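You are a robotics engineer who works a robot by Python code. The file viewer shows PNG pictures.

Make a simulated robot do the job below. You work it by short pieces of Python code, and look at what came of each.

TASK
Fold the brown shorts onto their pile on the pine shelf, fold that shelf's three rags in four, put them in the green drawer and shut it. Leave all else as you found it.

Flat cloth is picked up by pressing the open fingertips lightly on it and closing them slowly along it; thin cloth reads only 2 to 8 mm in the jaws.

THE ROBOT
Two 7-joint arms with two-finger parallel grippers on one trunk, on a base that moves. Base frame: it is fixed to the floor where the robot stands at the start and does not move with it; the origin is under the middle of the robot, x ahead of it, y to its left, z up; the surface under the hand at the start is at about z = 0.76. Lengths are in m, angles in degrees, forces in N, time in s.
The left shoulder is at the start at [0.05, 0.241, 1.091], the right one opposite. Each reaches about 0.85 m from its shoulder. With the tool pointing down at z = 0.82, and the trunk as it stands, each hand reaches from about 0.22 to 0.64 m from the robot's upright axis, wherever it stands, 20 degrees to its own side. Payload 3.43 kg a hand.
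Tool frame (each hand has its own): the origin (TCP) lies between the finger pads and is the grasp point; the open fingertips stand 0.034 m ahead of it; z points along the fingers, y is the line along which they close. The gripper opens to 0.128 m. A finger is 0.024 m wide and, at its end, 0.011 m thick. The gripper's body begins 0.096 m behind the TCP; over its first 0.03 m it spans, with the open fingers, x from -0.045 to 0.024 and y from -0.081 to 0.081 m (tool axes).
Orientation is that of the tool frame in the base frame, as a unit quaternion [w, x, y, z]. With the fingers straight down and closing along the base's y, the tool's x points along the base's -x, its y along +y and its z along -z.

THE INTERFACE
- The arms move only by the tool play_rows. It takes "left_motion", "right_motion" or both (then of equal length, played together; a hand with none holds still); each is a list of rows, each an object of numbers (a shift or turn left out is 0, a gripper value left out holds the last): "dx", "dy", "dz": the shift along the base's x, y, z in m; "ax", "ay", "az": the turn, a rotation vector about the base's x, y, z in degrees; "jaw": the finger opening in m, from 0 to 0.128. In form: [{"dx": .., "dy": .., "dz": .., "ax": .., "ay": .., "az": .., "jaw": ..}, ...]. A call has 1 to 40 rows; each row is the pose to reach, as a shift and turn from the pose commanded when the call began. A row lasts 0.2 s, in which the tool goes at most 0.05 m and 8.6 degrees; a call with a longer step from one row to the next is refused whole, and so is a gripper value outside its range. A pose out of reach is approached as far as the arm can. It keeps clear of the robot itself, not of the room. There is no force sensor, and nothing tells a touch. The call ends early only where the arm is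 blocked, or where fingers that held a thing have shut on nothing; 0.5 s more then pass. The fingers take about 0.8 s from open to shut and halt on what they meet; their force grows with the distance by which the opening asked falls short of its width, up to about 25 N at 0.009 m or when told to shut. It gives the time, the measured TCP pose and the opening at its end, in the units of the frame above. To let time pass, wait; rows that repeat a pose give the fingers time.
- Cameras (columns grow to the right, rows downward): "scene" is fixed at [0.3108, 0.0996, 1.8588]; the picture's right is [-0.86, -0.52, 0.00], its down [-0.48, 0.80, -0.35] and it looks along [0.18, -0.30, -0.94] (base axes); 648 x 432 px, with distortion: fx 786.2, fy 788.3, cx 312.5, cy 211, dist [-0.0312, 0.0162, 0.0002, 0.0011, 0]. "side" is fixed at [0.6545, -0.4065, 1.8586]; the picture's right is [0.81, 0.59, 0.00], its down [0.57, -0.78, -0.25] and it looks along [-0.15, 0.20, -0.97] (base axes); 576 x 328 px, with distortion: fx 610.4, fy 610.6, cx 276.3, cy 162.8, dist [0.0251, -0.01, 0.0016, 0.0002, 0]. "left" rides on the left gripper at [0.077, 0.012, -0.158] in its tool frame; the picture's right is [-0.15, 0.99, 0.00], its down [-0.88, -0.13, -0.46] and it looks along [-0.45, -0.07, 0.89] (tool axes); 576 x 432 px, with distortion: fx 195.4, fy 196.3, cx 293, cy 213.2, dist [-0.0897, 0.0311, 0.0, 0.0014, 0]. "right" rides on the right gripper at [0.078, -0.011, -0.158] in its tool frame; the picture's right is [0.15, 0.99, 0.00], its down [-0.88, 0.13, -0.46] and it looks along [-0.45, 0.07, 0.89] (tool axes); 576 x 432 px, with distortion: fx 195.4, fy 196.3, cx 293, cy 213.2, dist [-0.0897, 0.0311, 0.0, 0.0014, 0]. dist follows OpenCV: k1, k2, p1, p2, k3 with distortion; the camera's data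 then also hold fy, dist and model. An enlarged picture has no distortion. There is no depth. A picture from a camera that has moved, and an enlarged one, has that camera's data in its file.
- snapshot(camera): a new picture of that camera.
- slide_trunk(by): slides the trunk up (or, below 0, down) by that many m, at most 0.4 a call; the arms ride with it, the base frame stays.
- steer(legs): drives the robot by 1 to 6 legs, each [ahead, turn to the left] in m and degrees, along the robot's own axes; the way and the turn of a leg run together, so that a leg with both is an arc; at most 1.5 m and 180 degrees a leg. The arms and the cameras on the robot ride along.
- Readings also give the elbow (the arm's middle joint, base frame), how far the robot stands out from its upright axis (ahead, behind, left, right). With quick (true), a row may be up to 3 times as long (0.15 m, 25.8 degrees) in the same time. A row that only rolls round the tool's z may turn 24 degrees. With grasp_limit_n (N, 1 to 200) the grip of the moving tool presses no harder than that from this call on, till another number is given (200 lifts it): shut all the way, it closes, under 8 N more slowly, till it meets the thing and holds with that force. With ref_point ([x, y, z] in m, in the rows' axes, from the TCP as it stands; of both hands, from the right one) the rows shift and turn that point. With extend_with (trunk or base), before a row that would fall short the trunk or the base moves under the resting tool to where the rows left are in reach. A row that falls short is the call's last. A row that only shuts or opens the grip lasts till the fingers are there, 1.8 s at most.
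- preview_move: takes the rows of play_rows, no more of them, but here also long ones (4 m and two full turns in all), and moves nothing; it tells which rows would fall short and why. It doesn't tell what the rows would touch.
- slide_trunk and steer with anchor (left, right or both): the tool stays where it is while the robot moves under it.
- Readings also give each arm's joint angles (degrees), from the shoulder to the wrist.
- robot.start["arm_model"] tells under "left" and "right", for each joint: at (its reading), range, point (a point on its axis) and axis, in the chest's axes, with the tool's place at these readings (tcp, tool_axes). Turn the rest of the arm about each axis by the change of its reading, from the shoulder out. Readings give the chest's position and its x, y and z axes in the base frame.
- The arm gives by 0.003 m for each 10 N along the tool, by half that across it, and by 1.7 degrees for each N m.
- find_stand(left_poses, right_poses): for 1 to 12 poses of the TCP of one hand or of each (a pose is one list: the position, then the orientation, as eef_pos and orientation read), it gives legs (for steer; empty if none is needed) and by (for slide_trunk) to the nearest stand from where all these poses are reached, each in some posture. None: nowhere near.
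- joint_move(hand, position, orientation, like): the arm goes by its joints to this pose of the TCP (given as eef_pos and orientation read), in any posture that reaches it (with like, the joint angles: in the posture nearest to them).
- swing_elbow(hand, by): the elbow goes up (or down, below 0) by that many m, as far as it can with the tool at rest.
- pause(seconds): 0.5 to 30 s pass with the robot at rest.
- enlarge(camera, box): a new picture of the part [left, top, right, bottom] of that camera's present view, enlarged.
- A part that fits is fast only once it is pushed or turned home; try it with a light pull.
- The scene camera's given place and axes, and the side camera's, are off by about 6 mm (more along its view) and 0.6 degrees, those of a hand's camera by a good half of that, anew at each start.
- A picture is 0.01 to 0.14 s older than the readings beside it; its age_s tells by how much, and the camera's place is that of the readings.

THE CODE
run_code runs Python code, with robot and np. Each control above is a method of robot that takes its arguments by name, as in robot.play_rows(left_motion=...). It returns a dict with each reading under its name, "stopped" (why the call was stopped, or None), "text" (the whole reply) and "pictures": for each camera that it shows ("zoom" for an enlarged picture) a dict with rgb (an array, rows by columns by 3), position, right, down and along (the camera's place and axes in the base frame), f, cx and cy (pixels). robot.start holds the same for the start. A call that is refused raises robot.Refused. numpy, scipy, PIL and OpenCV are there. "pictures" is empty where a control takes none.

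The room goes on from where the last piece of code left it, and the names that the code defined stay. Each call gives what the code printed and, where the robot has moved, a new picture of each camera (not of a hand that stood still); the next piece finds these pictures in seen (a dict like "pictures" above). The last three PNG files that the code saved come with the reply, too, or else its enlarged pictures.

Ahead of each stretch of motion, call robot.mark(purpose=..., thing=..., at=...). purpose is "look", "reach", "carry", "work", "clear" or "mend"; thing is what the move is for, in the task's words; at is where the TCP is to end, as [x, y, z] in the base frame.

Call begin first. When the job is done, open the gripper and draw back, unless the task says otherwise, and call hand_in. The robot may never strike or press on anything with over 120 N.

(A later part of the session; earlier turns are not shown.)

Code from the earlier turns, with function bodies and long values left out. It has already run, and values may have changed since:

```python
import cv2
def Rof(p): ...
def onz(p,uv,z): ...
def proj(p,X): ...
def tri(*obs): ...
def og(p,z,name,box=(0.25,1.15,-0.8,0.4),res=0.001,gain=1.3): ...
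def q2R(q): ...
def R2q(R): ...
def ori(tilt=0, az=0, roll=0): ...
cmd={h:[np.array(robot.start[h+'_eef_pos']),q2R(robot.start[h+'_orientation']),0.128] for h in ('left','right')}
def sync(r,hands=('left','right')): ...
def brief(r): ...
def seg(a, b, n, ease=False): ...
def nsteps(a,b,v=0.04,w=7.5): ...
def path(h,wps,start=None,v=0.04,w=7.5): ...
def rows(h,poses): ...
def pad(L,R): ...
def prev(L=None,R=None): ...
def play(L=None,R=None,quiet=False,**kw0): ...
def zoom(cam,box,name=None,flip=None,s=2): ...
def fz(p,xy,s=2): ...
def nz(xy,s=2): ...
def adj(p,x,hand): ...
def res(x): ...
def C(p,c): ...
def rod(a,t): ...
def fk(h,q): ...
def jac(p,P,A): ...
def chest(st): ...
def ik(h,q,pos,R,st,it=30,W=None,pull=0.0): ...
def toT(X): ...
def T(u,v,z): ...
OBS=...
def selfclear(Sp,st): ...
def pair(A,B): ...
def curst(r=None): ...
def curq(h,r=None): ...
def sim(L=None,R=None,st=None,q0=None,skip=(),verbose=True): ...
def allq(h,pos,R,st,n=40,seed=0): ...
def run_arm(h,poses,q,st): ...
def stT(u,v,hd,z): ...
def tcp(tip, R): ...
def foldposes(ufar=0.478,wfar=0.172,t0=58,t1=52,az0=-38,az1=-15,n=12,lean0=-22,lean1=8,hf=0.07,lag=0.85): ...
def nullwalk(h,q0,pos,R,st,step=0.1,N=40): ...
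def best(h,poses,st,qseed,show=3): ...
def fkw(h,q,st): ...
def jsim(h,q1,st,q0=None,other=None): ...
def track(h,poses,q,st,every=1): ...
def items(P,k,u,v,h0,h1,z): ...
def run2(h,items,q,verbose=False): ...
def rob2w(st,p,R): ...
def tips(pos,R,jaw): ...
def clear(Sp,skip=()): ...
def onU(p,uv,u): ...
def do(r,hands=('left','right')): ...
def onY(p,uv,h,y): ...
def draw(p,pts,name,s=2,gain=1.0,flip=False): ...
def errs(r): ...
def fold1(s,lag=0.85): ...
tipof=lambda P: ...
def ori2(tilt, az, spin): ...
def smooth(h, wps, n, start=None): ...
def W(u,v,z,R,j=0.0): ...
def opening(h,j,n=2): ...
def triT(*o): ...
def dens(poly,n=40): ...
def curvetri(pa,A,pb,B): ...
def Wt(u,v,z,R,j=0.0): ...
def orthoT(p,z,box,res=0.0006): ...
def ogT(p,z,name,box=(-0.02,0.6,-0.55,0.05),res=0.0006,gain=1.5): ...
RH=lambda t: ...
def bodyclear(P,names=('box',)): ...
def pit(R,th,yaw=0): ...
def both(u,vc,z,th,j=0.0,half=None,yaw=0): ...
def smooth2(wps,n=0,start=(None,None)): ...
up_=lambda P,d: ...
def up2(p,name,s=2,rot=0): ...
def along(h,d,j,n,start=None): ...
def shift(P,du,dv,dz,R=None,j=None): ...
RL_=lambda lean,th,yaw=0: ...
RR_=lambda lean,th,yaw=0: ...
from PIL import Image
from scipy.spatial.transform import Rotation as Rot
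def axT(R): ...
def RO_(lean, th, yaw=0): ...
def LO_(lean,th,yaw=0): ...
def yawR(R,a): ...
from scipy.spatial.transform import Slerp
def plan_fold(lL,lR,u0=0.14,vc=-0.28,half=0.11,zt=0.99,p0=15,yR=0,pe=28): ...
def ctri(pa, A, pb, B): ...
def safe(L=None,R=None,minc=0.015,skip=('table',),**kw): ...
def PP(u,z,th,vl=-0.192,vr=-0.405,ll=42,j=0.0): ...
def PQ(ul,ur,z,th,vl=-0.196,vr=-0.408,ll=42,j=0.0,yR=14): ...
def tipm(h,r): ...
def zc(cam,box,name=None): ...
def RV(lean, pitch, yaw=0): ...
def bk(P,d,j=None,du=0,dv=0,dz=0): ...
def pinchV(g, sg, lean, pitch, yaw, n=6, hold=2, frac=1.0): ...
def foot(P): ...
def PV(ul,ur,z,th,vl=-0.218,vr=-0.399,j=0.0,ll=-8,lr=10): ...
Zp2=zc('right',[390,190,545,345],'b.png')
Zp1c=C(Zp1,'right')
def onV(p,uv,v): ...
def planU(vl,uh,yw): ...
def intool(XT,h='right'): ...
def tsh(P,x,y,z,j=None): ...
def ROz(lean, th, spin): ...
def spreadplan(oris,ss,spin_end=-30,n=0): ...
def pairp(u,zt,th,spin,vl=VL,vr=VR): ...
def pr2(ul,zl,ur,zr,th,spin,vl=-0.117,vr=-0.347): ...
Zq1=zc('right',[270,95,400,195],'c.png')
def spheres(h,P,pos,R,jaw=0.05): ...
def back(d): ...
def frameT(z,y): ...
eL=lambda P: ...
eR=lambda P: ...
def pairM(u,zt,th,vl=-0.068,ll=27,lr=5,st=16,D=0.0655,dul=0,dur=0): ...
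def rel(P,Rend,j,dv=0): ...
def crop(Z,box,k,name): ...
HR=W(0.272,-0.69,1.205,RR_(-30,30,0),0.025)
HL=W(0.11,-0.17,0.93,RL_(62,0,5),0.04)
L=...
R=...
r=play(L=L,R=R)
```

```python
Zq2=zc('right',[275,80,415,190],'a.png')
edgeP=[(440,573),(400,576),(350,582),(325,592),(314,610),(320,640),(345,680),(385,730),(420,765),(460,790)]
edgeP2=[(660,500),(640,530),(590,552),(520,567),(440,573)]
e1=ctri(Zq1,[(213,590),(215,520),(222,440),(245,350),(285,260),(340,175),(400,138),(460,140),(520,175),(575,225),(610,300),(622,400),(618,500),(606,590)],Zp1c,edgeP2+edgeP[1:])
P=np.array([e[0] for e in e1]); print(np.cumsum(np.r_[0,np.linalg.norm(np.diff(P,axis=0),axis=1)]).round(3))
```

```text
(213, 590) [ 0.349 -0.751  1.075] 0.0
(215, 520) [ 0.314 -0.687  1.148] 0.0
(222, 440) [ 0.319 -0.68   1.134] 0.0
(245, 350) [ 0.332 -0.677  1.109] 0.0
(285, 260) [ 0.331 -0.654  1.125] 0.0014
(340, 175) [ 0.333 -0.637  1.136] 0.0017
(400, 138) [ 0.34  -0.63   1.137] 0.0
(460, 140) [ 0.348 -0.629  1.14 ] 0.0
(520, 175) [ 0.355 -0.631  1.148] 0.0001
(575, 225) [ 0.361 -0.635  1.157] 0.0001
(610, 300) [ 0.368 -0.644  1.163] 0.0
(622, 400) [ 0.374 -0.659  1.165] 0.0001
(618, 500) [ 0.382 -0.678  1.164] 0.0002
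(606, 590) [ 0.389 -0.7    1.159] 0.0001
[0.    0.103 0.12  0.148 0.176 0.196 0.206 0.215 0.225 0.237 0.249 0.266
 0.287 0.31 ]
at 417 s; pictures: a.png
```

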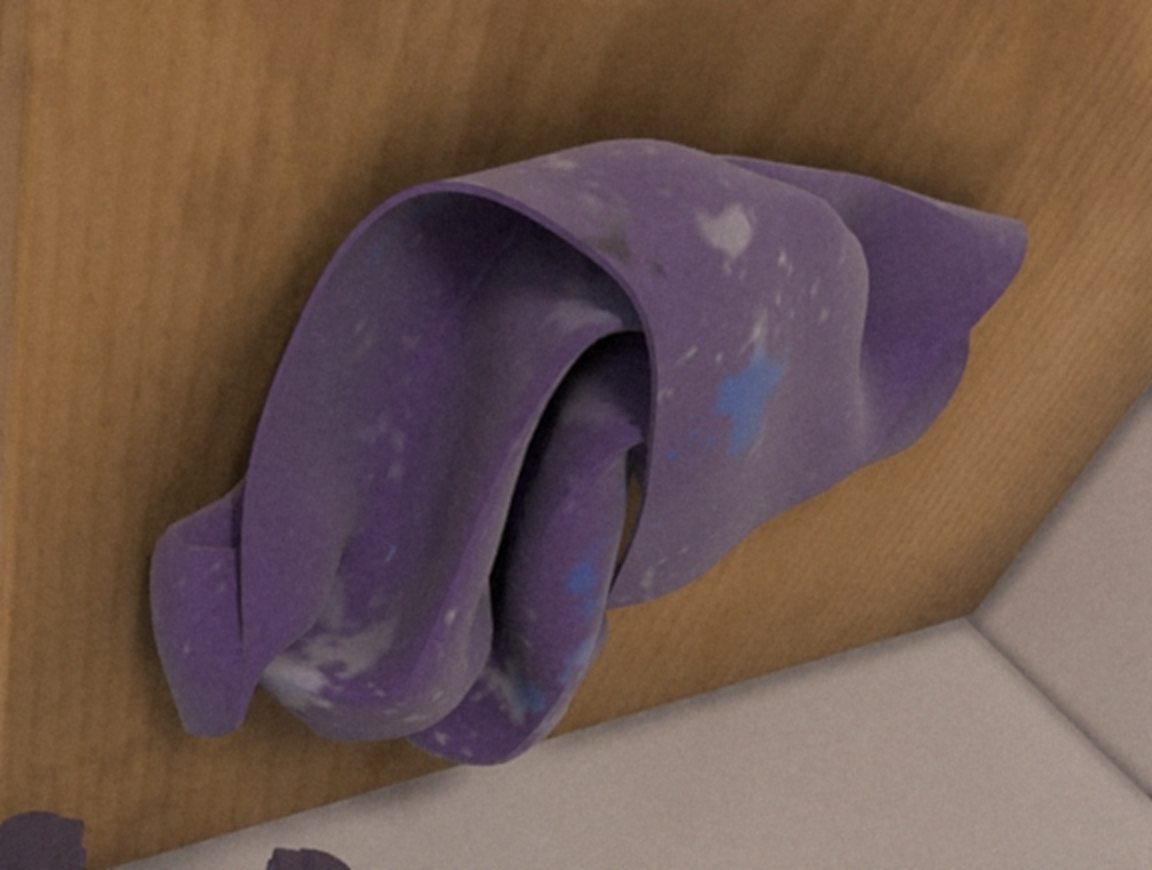

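```python
print(toT(Zq1['position']),toT(Zq2['position']),toT(Zp1c['position']))
for n,a,b in [('blue',(365,210),(378,250)),('white',(392,410),(397,437)),('tinyblue',(378,517),(390,552)),('o1',(193,497),(209,563)),('o3',(160,575),(185,622)),('w2',(420,553),(448,617)),('bigblue',(735,375),(750,400))]:
    print(n,triT((Zq1,nz(a)),(Zq2,nz(b))))
# fit edge depth along Zq2 rays against both other views
def dpoly(P,B):
    B=np.array(B,float); t=np.linspace(0,len(B)-1,400); Bi=np.c_[np.interp(t,range(len(B)),B[:,0]),np.interp(t,range(len(B)),B[:,1])]
    return np.min(np.linalg.norm(P[:,None]-Bi[None],axis=2),axis=1)
E1=[(213,610),(213,590),(215,520),(222,440),(245,350),(285,260),(340,175),(400,138),(460,140),(520,175),(575,225),(610,300),(622,400),(618,500),(606,590)]
EP=edgeP2+edgeP[1:]
for a in [(245,650),(241,560),(246,480),(268,390),(305,305),(350,235),(410,192),(470,187),(540,215),(600,260),(645,320),(655,420),(643,520)]:
    zs=np.arange(1.12,1.20,0.001); X=np.array([onz(Zq2,nz(a),z) for z in zs])
    d1=dpoly(proj(Zq1,X)*2+0.5,E1); d2=dpoly(proj(Zp1c,X)*2+0.5,EP); i=np.argmin(d1**2+d2**2); print(a,toT(X[i]).round(3),d1[i].round(1),d2[i].round(1))
```

```text
[ 0.2132 -0.5449  1.3743] [ 0.1991 -0.5263  1.3079] [ 0.3733 -0.3138  1.3454]
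blue (array([ 0.343 , -0.6455,  1.1242]), array([0.0005, 0.0005]))
white (array([ 0.355 , -0.6792,  1.127 ]), array([0.0007, 0.0007]))
tinyblue (array([ 0.3495, -0.6926,  1.1404]), array([0.0007, 0.0007]))
o1 (array([ 0.3143, -0.6892,  1.1364]), array([0.0002, 0.0002]))
o3 (array([ 0.3125, -0.7057,  1.1332]), array([0.0017, 0.0017]))
w2 (array([ 0.3437, -0.684 ,  1.166 ]), array([0.0001, 0.0001]))
bigblue (array([ 0.3987, -0.6576,  1.1603]), array([0.0002, 0.0002]))
(245, 650) [ 0.312 -0.692  1.155] 2.6 0.8
(241, 560) [ 0.316 -0.683  1.144] 2.4 1.1
(246, 480) [ 0.32  -0.675  1.134] 4.0 1.7
(268, 390) [ 0.326 -0.665  1.127] 5.6 4.2
(305, 305) [ 0.331 -0.652  1.125] 4.2 9.7
(350, 235) [ 0.336 -0.641  1.126] 2.5 15.8
(410, 192) [ 0.34  -0.631  1.133] 7.5 10.1
(470, 187) [ 0.346 -0.629  1.138] 7.2 1.5
(540, 215) [ 0.353 -0.629  1.146] 7.9 1.6
(600, 260) [ 0.359 -0.632  1.155] 10.2 1.6
(645, 320) [ 0.365 -0.637  1.162] 14.0 1.3
(655, 420) [ 0.372 -0.652  1.166] 6.7 2.6
(643, 520) [ 0.38  -0.673  1.166] 7.5 4.4
at 417 s; pictures: none, as the robot has not moved
```

```python
print(triT((Zq1,nz((165,673))),(Zp2,nz((891,811)))), triT((Zq1,nz((165,673))),(Zp1c,nz((478,797)))), triT((Zp2,nz((891,811))),(Zp1c,nz((478,797)))))
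for z in (1.125,1.135,1.145,1.155,1.165):
    X=onz(Zp1c,nz((478,797)),z); print(z,toT(X).round(3),(proj(Zq1,X)*2).round(),(proj(Zq2,X)*2).round(),(proj(Zp2,X)*2).round())
for n,X in [('o1',(0.3143,-0.6892,1.1364)),('o3',(0.3125,-0.7057,1.1332)),('e',(0.312,-0.692,1.155))]: print(n,(proj(Zp1c,T(*X))*2).round(),(proj(Zp2,T(*X))*2).round())
crop(Zq2,(120,440,400,780),3,'a.png')
```

```text
(array([ 0.3053, -0.7098,  1.1614]), array([0.0027, 0.0027])) (array([ 0.3081, -0.7139,  1.1559]), array([0.0029, 0.0029])) (array([ 0.3075, -0.7276,  1.1513]), array([0.0007, 0.0007]))
1.125 [ 0.299 -0.785  1.125] [[ 55. 868.]] [[ 63. 886.]] [[998. 859.]]
1.135 [ 0.302 -0.763  1.135] [[ 91. 822.]] [[103. 854.]] [[961. 840.]]
1.145 [ 0.306 -0.742  1.145] [[132. 769.]] [[149. 816.]] [[922. 819.]]
1.155 [ 0.309 -0.721  1.155] [[178. 709.]] [[203. 773.]] [[879. 796.]]
1.165 [ 0.313 -0.699  1.165] [[231. 641.]] [[266. 722.]] [[832. 772.]]
o1 [[380. 731.]] [[631. 747.]]
o3 [[397. 739.]] [[689. 762.]]
e [[434. 775.]] [[742. 768.]]
at 417 s; pictures: a.png
```

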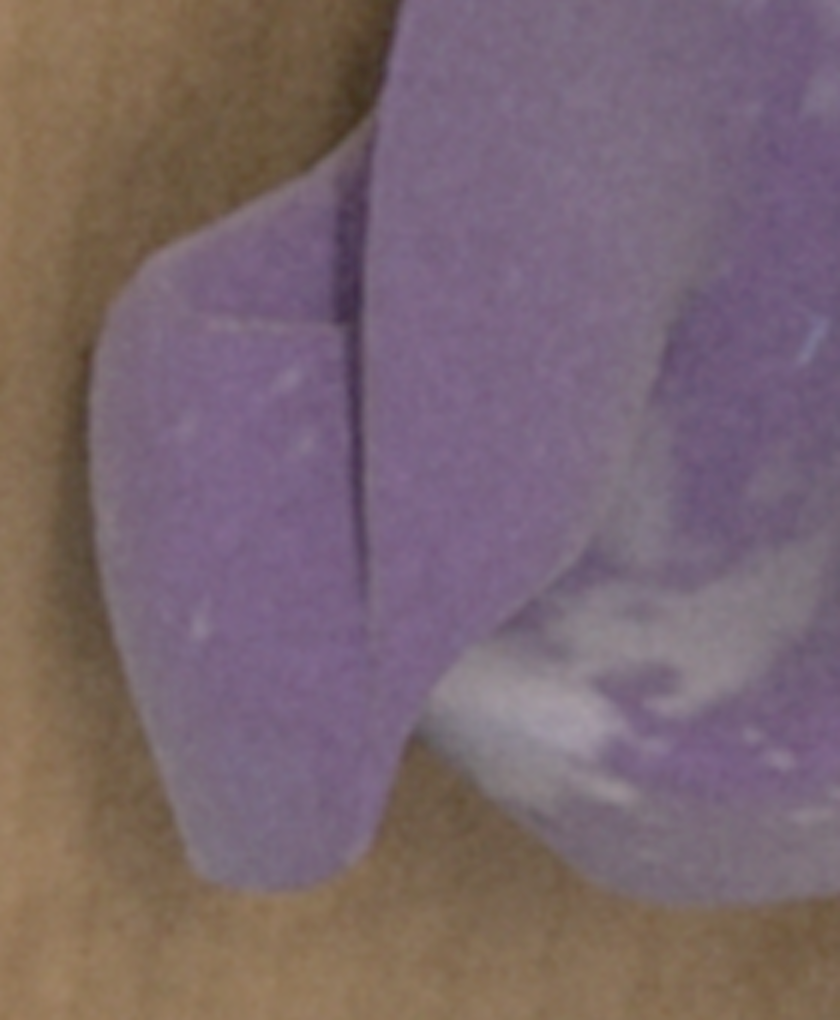

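```python
Rg=RV(0,52,0); print(axT(Rg))
G=W(0.370,-0.631,1.143,Rg,0.024)
Pre=bk(G,0.055)
r0=cmd['right']; sl=Slerp([0,1],Rot.concatenate([r0[1],Rg]))
R=smooth('right',[W(0.295,-0.655,1.205,sl(0.6),0.024),Pre],0)
sim(R=R+seg(Pre,G,3),skip=('purple',)); p=prev(R=R+seg(Pre,G,3))
```

```text
[[ 0.62  0.    0.79]
 [ 0.   -1.    0.  ]
 [ 0.79  0.   -0.62]]
{'r.shelf': (0.018, 19)} n 20
  q {'left': array([ 35.,  35., -36.,  88., -81.,  64., -62.]), 'right': array([ 106.,   42., -106.,   51.,  -84.,   42.,    8.])}
every row is in reach
at 417 s; pictures: scene, side
```

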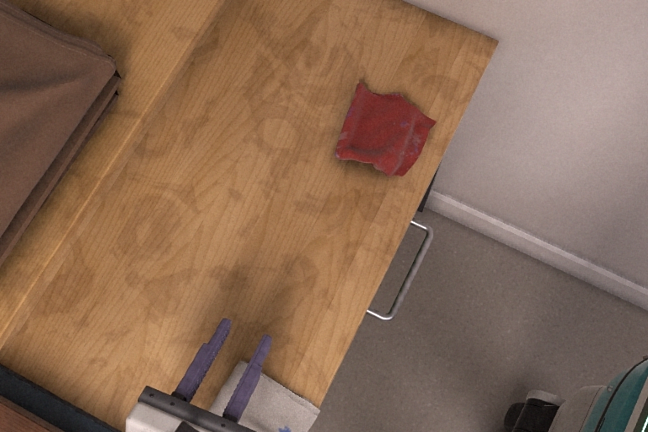

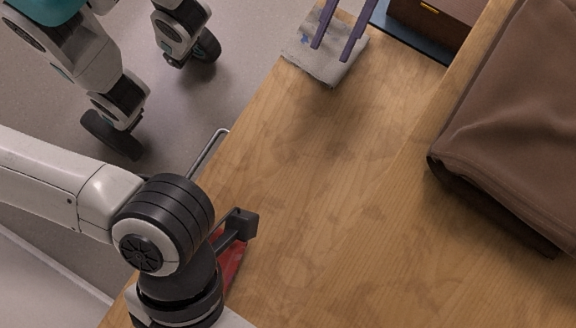

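```python
robot.mark(purpose='reach',thing='purple rag',at=list(G[0]))
r=play(R=R)
Zq4=zc('right',[240,90,420,230],'a.png')
```

```text
t 420.7 stopped None base [-0.039, -0.0839, 1.5] chest [-0.0417, -0.0836, 1.227] out [0.76, 0.28, 0.48, 0.53]
  left [0.4677, 0.0064, 0.9459] z_t [ 0.14 -0.87 -0.47] gap 0.0409 elbow [0.16, 0.331, 1.022] q [34.9, 35.1, -36.1, 88.1, -81.1, 64.2, -62.3]
  right [0.6967, -0.4688, 1.1972] z_t [ 0.79  0.06 -0.62] gap 0.0238 elbow [0.219, -0.544, 1.305] q [113.1, 50.1, -107.7, 65.8, -89.5, 45.5, 15.8]
at 421 s; pictures: scene, right, side, a.png
```

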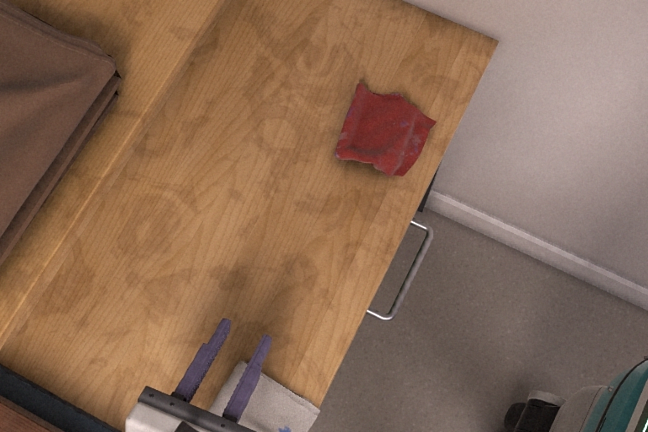

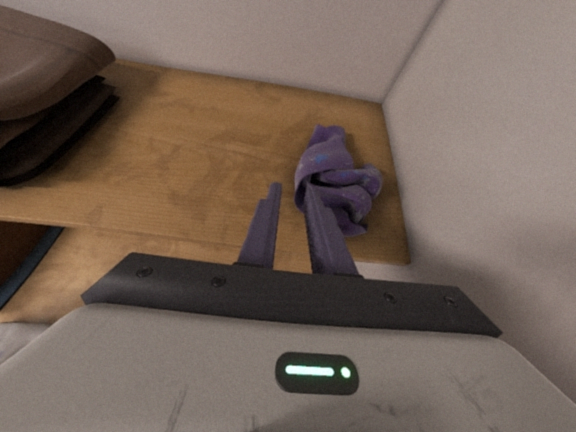

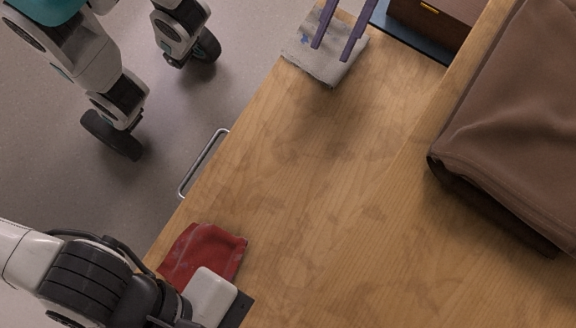

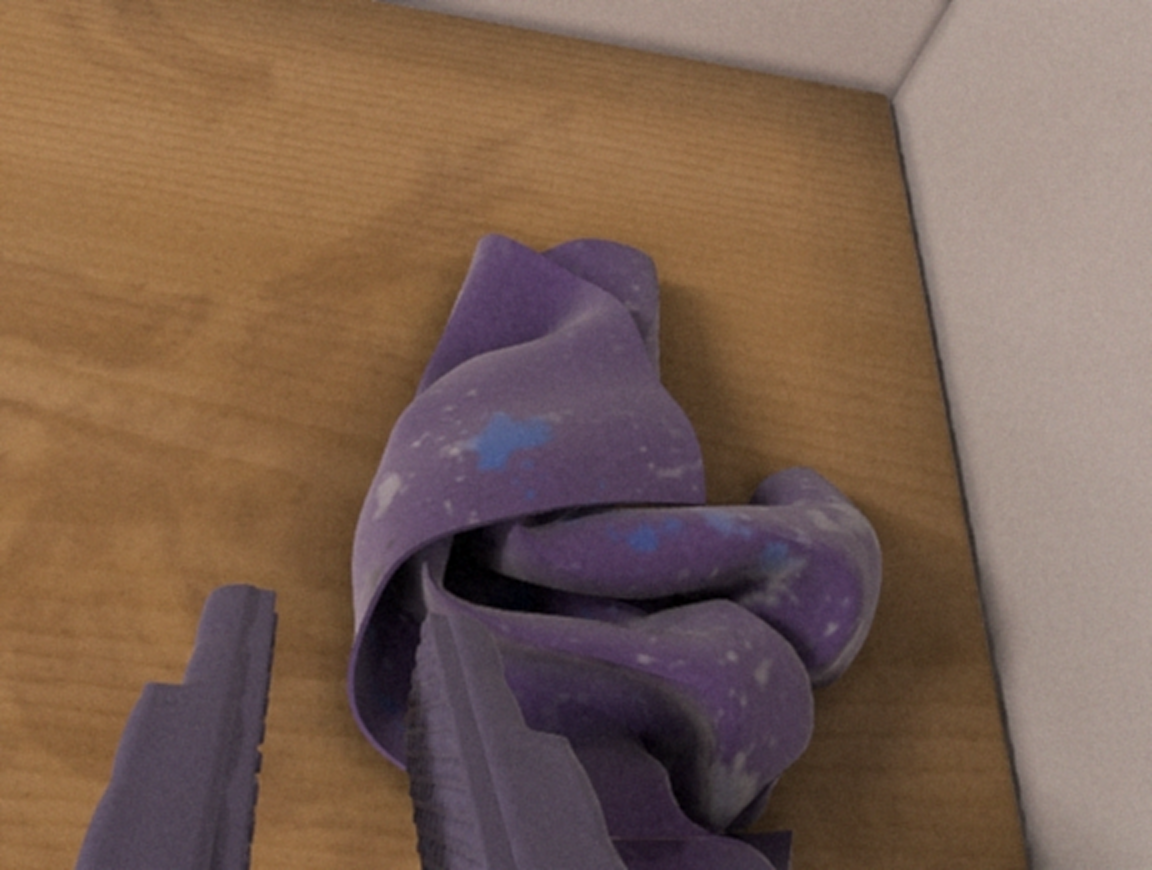

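```python
Zq5=zc('right',[300,190,390,255],'b.png')
E4=[(703,502),(600,503),(520,515),(440,540),(390,585),(362,635),(351,690),(360,725),(400,765)]
for a in [(410,192),(470,187),(540,215),(600,260),(645,320),(655,420),(643,520)]:
    zs=np.arange(1.12,1.20,0.001); X=np.array([onz(Zq2,nz(a),z) for z in zs])
    d1=dpoly(proj(Zq4,X)*2+0.5,E4); i=np.argmin(d1); print(a,toT(X[i]).round(3),d1[i].round(1),(proj(Zq4,X[i])*2).round(), G[1].inv().apply(X[i]-tipof(G)).round(3))
print('inner crest'); 
E5=[(428,565),(438,590),(470,607),(560,620),(640,622)]
for a in [(630,332),(595,342),(560,385),(525,450),(505,520)]:
    zs=np.arange(1.12,1.20,0.001); X=np.array([onz(Zq2,nz(a),z) for z in zs])
    d1=dpoly(proj(Zq4,X)*2+0.5,E5); i=np.argmin(d1); print(a,toT(X[i]).round(3),d1[i].round(1), G[1].inv().apply(X[i]-tipof(G)).round(3))
print(triT((Zq2,nz((724,230))),(Zq4,nz((386,490)))))
```

```text
(410, 192) [ 0.348 -0.638  1.122] 1.0 [[355. 712.]] [-0.03   0.007 -0.004]
(470, 187) [ 0.357 -0.637  1.125] 0.5 [[354. 671.]] [-0.022  0.006  0.001]
(540, 215) [ 0.367 -0.638  1.132] 0.1 [[369. 621.]] [-0.011  0.007  0.004]
(600, 260) [ 0.38  -0.645  1.135] 0.6 [[406. 570.]] [-0.     0.014  0.013]
(645, 320) [ 0.385 -0.651  1.144] 8.8 [[439. 531.]] [0.01  0.02  0.012]
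(655, 420) [ 0.363 -0.646  1.173] 9.8 [[436. 530.]] [ 0.019  0.015 -0.024]
(643, 520) [ 0.371 -0.665  1.173] 0.6 [[534. 513.]] [ 0.024  0.034 -0.018]
inner crest
(630, 332) [ 0.374 -0.647  1.152] 17.3 [ 0.01   0.016 -0.002]
(595, 342) [ 0.37  -0.649  1.15 ] 0.2 [ 0.005  0.018 -0.005]
(560, 385) [ 0.362 -0.652  1.154] 0.3 [ 0.003  0.021 -0.013]
(525, 450) [ 0.359 -0.664  1.154] 0.5 [ 0.002  0.033 -0.015]
(505, 520) [ 0.357 -0.674  1.158] 0.4 [ 0.004  0.043 -0.02 ]
(array([ 0.3959, -0.6384,  1.1427]), array([0.0001, 0.0001]))
at 421 s; pictures: b.png
```

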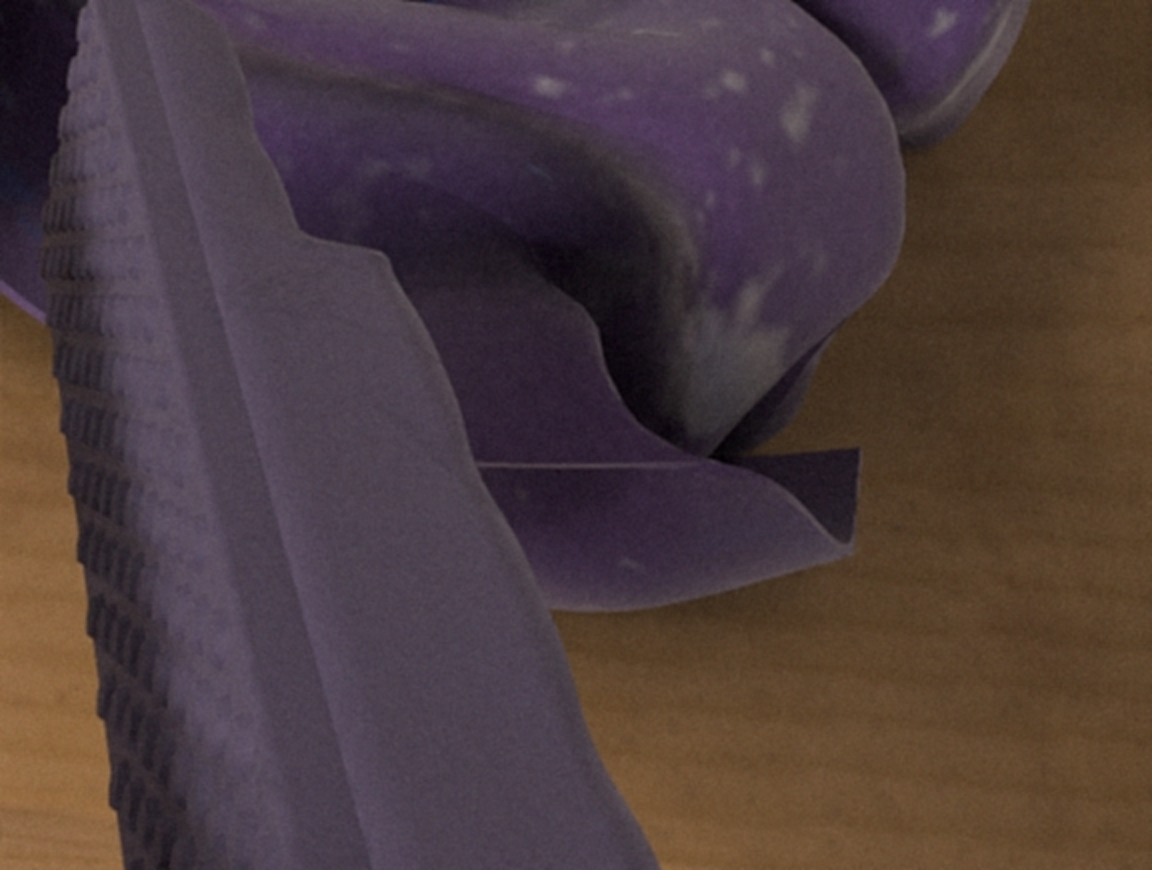

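```python
Rg=RV(0,57,0)*Rot.from_euler('z',18,degrees=True); print(axT(Rg))
G=W(0.379,-0.6355,1.141,Rg,0.021)
print([toT(tipof(G)+Rg.apply([x,y,0])).round(3) for x in(-0.012,0.012) for y in(-0.0215,0.0215)])
R=smooth('right',[bk(G,0.035),G],6)
q,d=sim(R=R,skip=('purple',)); p=prev(R=R)
```

```text
[[ 0.52 -0.31  0.8 ]
 [-0.17 -0.95 -0.26]
 [ 0.84  0.   -0.54]]
[array([ 0.376, -0.611,  1.137]), array([ 0.369, -0.652,  1.126]), array([ 0.389, -0.619,  1.156]), array([ 0.382, -0.66 ,  1.145])]
{'r.shelf': (0.011, 5)} n 6
  q {'left': array([ 35.,  35., -36.,  88., -81.,  64., -62.]), 'right': array([ 104.,   44., -106.,   54.,  -87.,   34.,   28.])}
every row is in reach
at 421 s; pictures: scene, side
```

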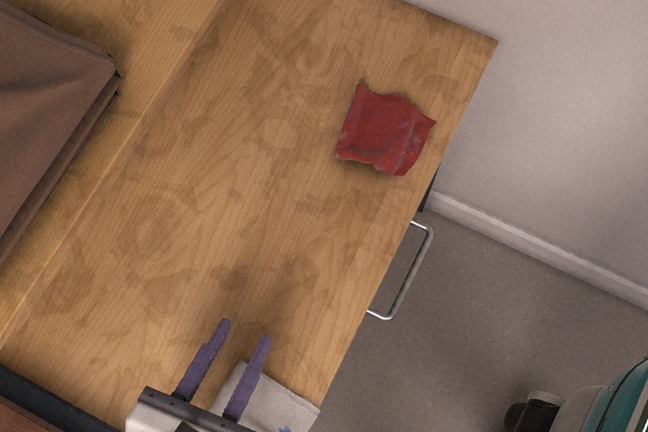

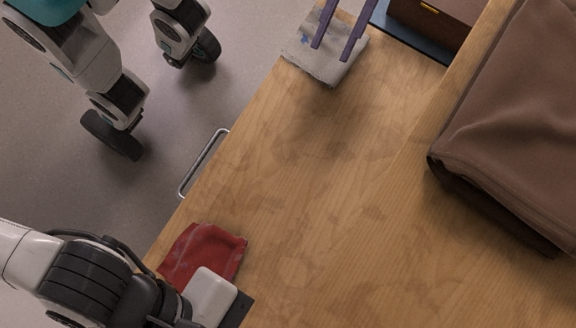

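```python
r=play(R=R)
Zq6=zc('right',[245,140,365,240],'a.png')
```

```text
t 422.3 stopped None base [-0.039, -0.0839, 1.5] chest [-0.0418, -0.0837, 1.227] out [0.82, 0.28, 0.48, 0.51]
  left [0.4676, 0.0064, 0.946] z_t [ 0.15 -0.87 -0.47] gap 0.0409 elbow [0.16, 0.331, 1.023] q [34.9, 35.1, -36.1, 88.2, -81.1, 64.2, -62.3]
  right [0.7474, -0.4689, 1.1588] z_t [ 0.83  0.07 -0.55] gap 0.021 elbow [0.252, -0.518, 1.277] q [103.4, 43.7, -104.8, 53.6, -87.5, 34.8, 28.1]
at 422 s; pictures: scene, right, side, a.png
```

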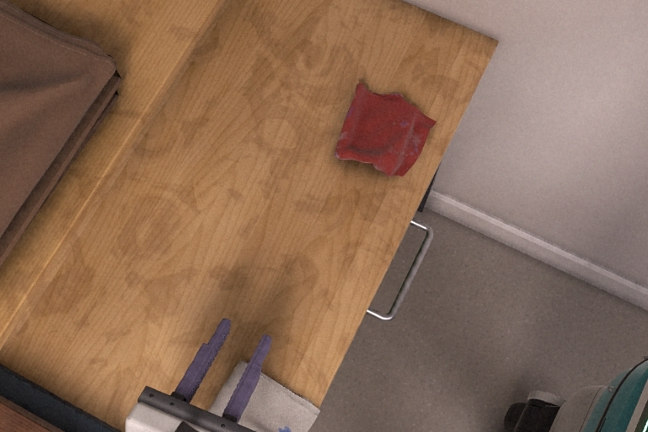

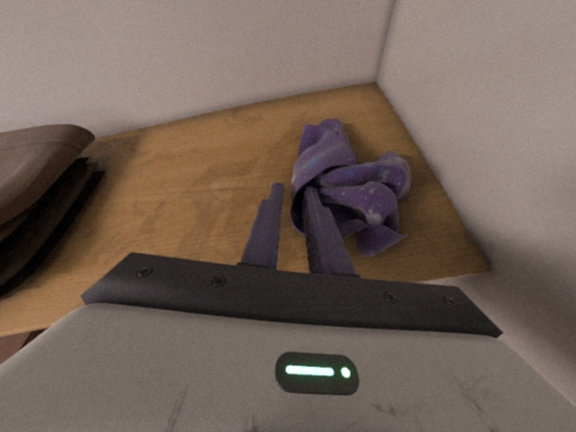

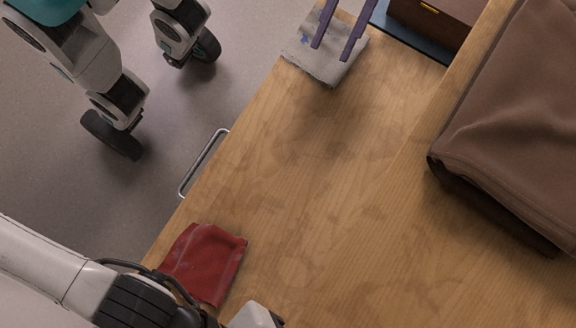

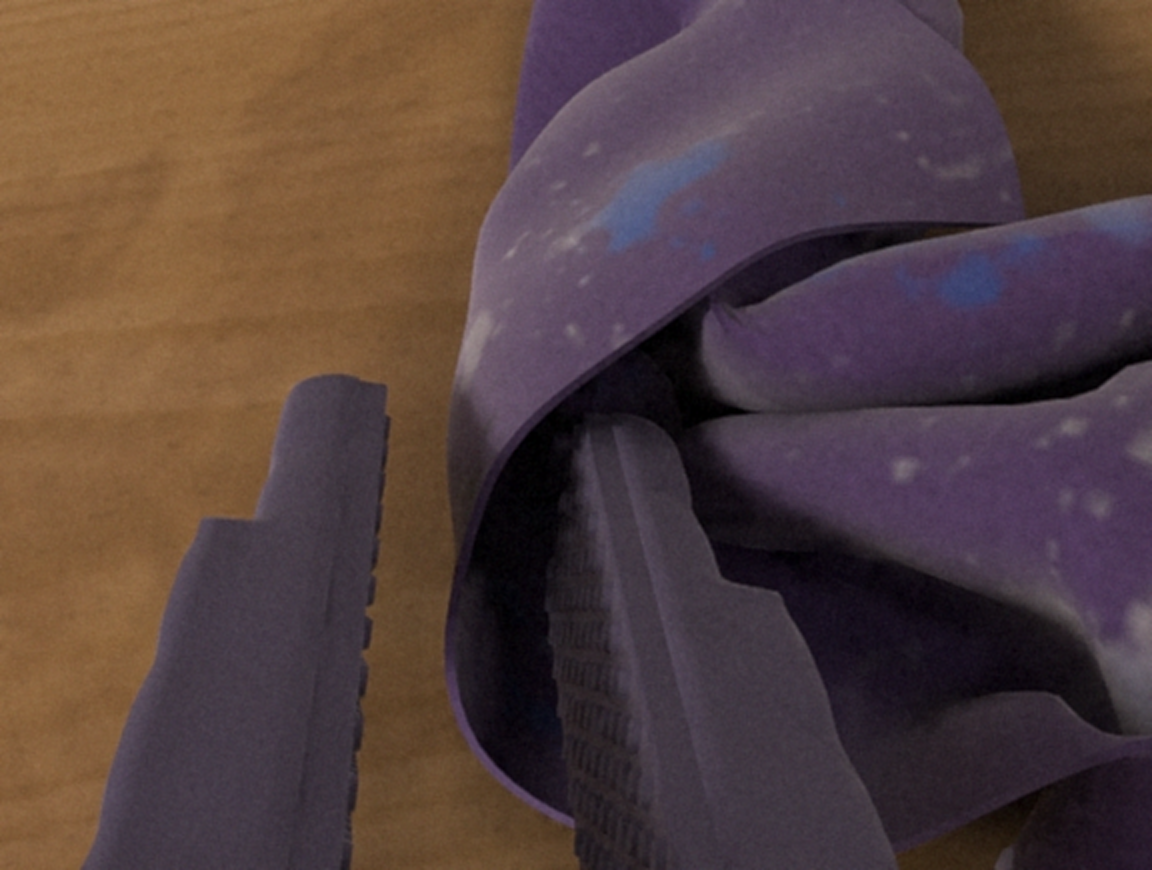

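```python
bb,e=triT((Zq2,nz((750,400))),(Zq4,nz((505,440)))); ds,e2=triT((Zq2,nz((657,268))),(Zq4,nz((448,507)))); print(bb,e,ds,e2)
for n,X in [('blue',bb),('white',(0.3959,-0.6384,1.1427)),('ds',ds)]: print(n,(proj(Zq6,T(*X))*2).round(),intool(X))
for z in (0,-0.01,-0.02):
    print(z,[(proj(Zq6,tipof(cmd['right'])+cmd['right'][1].apply([x,y,z]))*2).round()[0].tolist() for x,y in((0.012,0.0105),(-0.012,0.0105),(0.02,0.012),(0.012,0),(0,-0.002),(-0.012,-0.002))])
```

```text
[ 0.4064 -0.6631  1.1539] [0.0007 0.0007] [ 0.4077 -0.6566  1.1235] [0.0011 0.0011]
blue [[664. 217.]] [0.033  0.0183 0.016 ]
white [[486. 373.]] [ 0.011  -0.0005  0.0132]
ds [[625. 372.]] [0.0074 0.0198 0.0336]
0 [[580.0, 413.0], [547.0, 592.0], [604.0, 351.0], [493.0, 401.0], [462.0, 491.0], [449.0, 579.0]]
-0.01 [[585.0, 442.0], [550.0, 627.0], [610.0, 377.0], [494.0, 430.0], [462.0, 523.0], [448.0, 614.0]]
-0.02 [[591.0, 474.0], [554.0, 666.0], [618.0, 407.0], [496.0, 461.0], [462.0, 558.0], [447.0, 653.0]]
at 422 s; pictures: none, as the robot has not moved
```

```python
G1=shift(cmd['right'],0.008,0.001,-0.001,j=0.014); G2=(G1[0],G1[1],0.0)
r=play(R=seg(cmd['right'],G1,2)+seg(G1,G2,2)+[G2])
Zq6=zc('right',[245,140,365,240],'a.png')
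```

```text
t 423.8 stopped None base [-0.039, -0.0839, 1.5] chest [-0.0417, -0.0836, 1.227] out [0.82, 0.28, 0.48, 0.5]
  left [0.4676, 0.0064, 0.9459] z_t [ 0.14 -0.87 -0.47] gap 0.0409 elbow [0.16, 0.331, 1.022] q [34.9, 35.1, -36.1, 88.1, -81.1, 64.2, -62.3]
  right [0.7551, -0.468, 1.1579] z_t [ 0.84  0.06 -0.55] gap 0.0021 elbow [0.259, -0.509, 1.274] q [102.4, 41.8, -103.9, 50.1, -86.0, 35.0, 25.8]
at 424 s; pictures: scene, right, side, a.png
```

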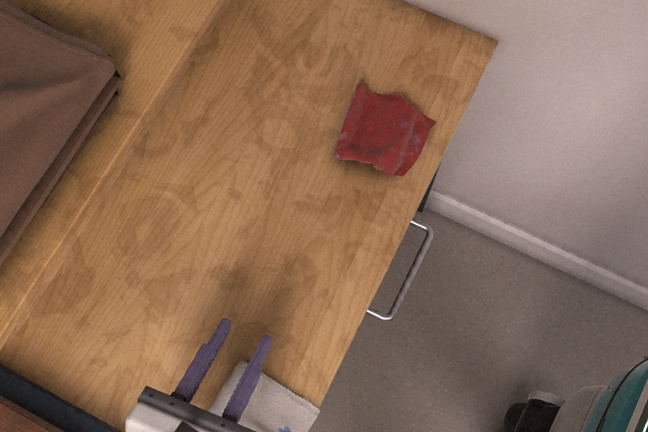

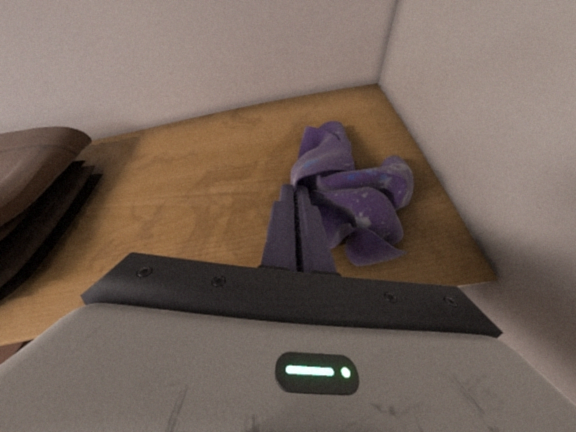

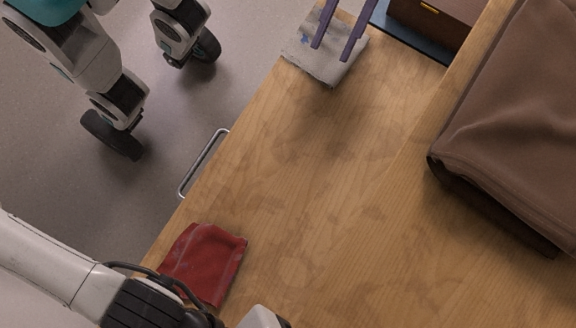

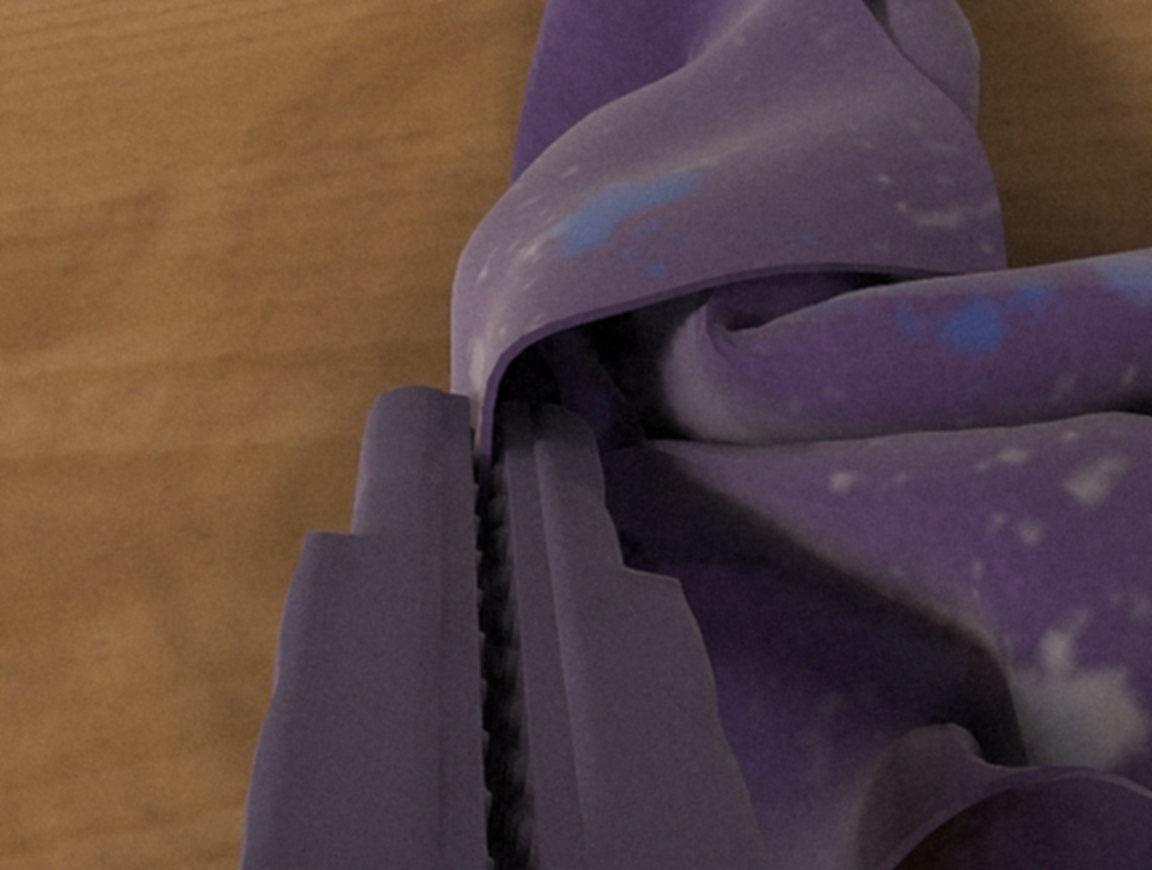

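```python
OBS.pop('purple',None)
r0=cmd['right']; Re=RR_(0,10,0); sl=Slerp([0,1],Rot.concatenate([r0[1],Re]))
R=smooth('right',[W(0.36,-0.62,1.21,sl(0.1),0),W(0.28,-0.56,1.28,sl(0.4),0),W(0.17,-0.45,1.24,sl(0.72),0),W(0.125,-0.37,1.14,sl(0.92),0),W(0.12,-0.35,1.075,Re,0)],0)
safe(R=R,minc=0.012); p=prev(R=R); assert 'every row is in reach' in p['text']
robot.mark(purpose='carry',thing='purple rag',at=list(R[-1][0]))
r=play(R=R)
```

```text
{'r.shelf': (0.049, 0)} n 20
  q {'left': array([ 35.,  35., -36.,  88., -81.,  64., -62.]), 'right': array([ 114.,   29., -103.,   89.,  -78.,   84.,  -35.])}
every row is in reach
t 428.4 stopped None base [-0.0428, -0.0858, 1.7] chest [-0.0418, -0.0837, 1.2261] out [0.58, 0.28, 0.48, 0.44]
  left [0.4676, 0.0064, 0.946] z_t [ 0.15 -0.87 -0.47] gap 0.0409 elbow [0.1599, 0.332, 1.022] q [34.9, 35.1, -36.1, 88.2, -81.1, 64.3, -62.2]
  right [0.4904, -0.2026, 1.108] z_t [ 0.17  0.01 -0.99] gap 0.0021 elbow [0.276, -0.451, 1.335] q [113.7, 29.2, -103.0, 88.4, -77.5, 83.9, -35.6]
at 428 s; pictures: scene, right, side
```

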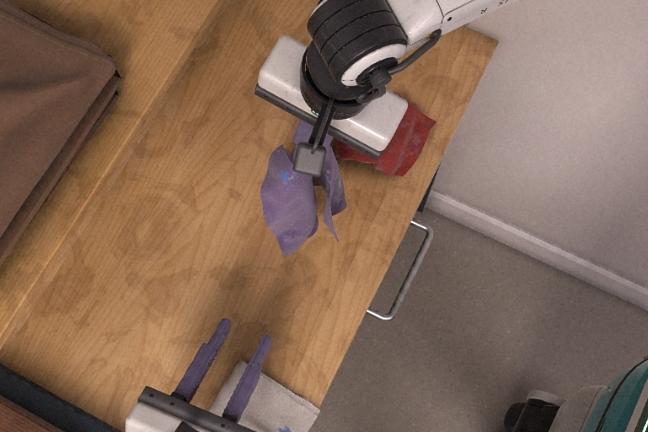

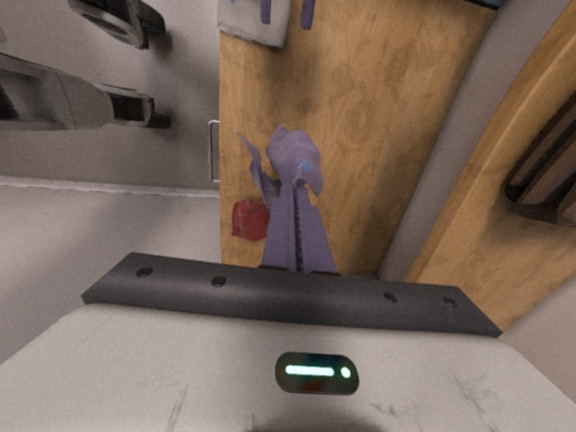

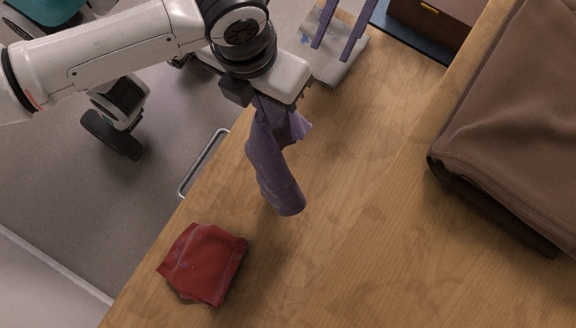

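```python
s=robot.snapshot(camera='left')['pictures']['left']
Zl=zc('left',[220,0,380,170],'a.png')
Zr=zc('right',[225,110,345,225],'b.png')
Zc=zc('scene',[240,115,370,265],'c.png')
```

```text
at 433 s; pictures: a.png, b.png, c.png
```

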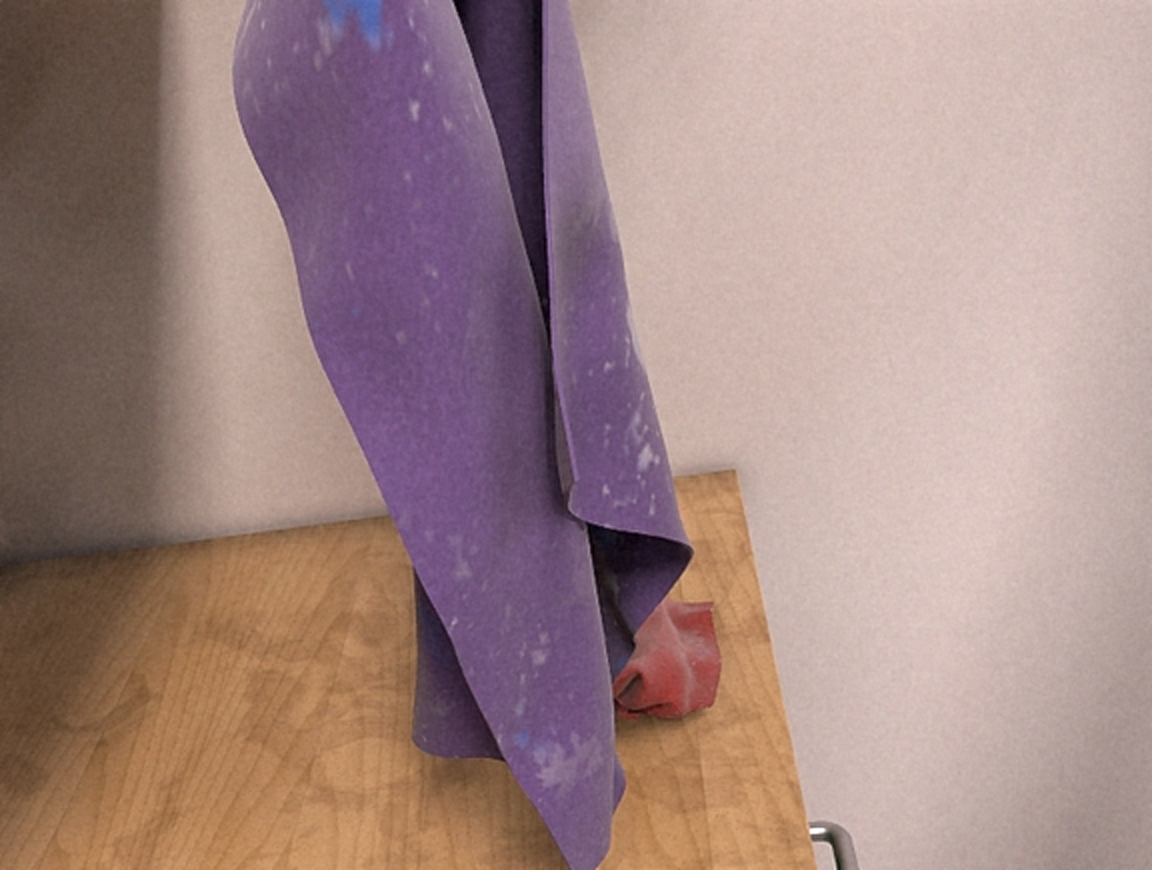

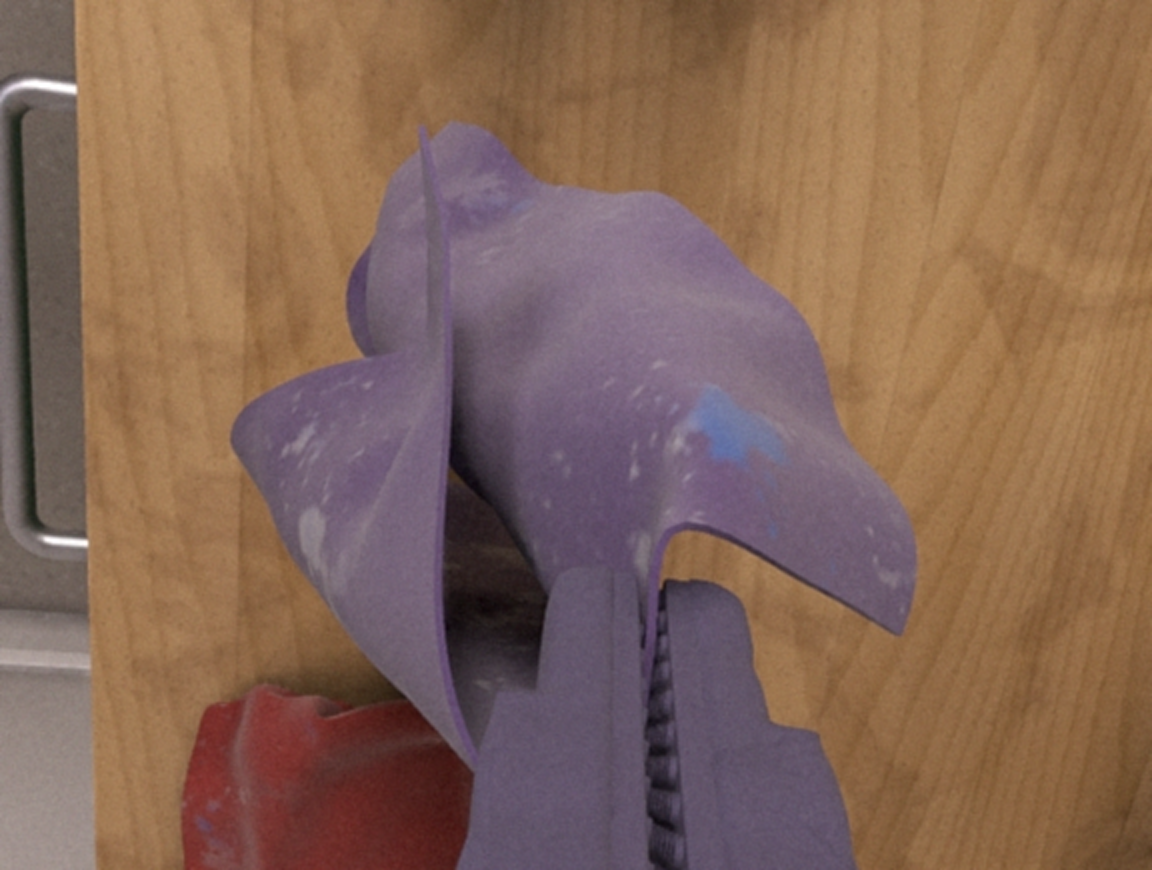

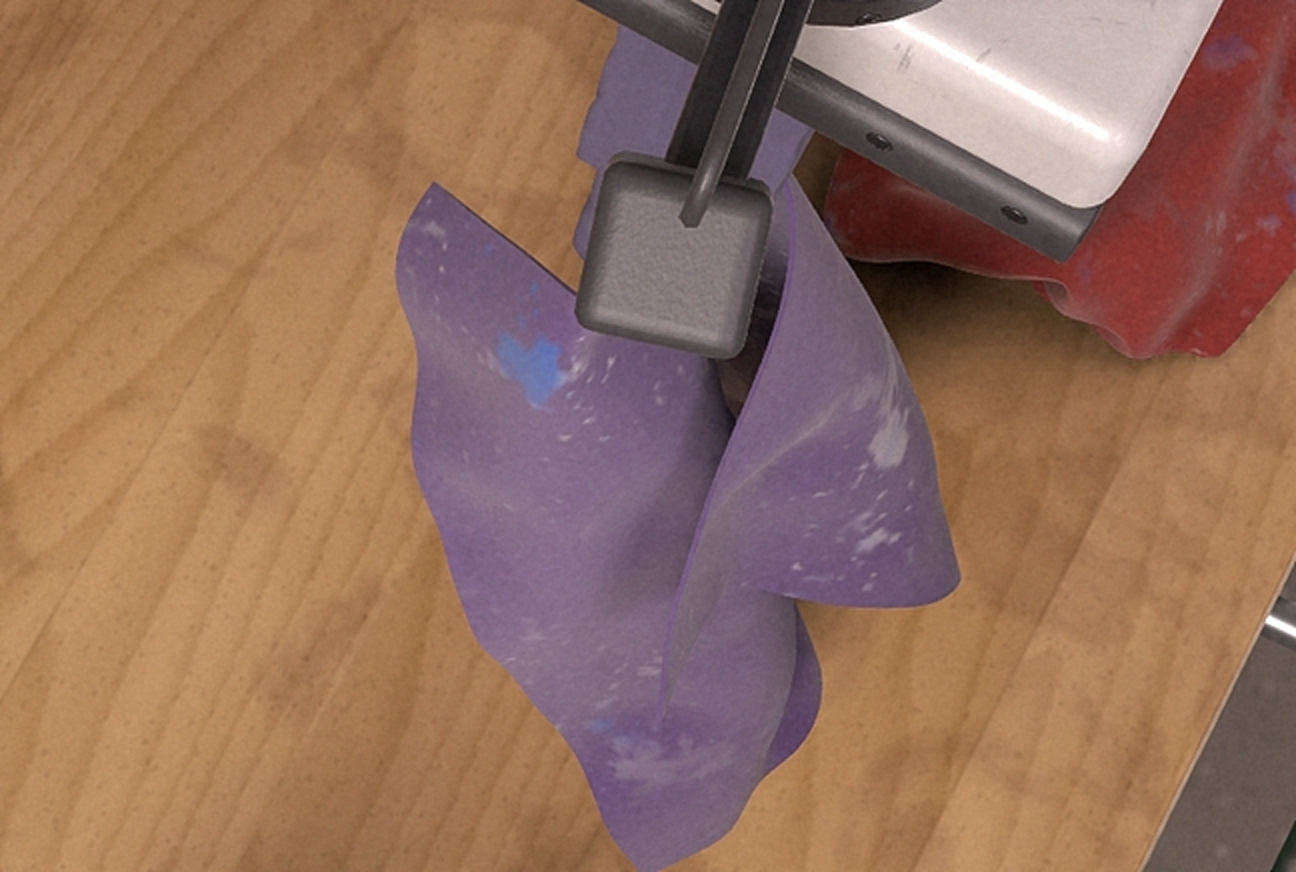

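```python
Zl=zc('left',[270,50,360,130],'a.png')
Zr=zc('right',[225,110,345,225],'b.png')
Zc=zc('scene',[280,180,360,260],'c.png')
```

```text
at 435 s; pictures: a.png, b.png, c.png
```

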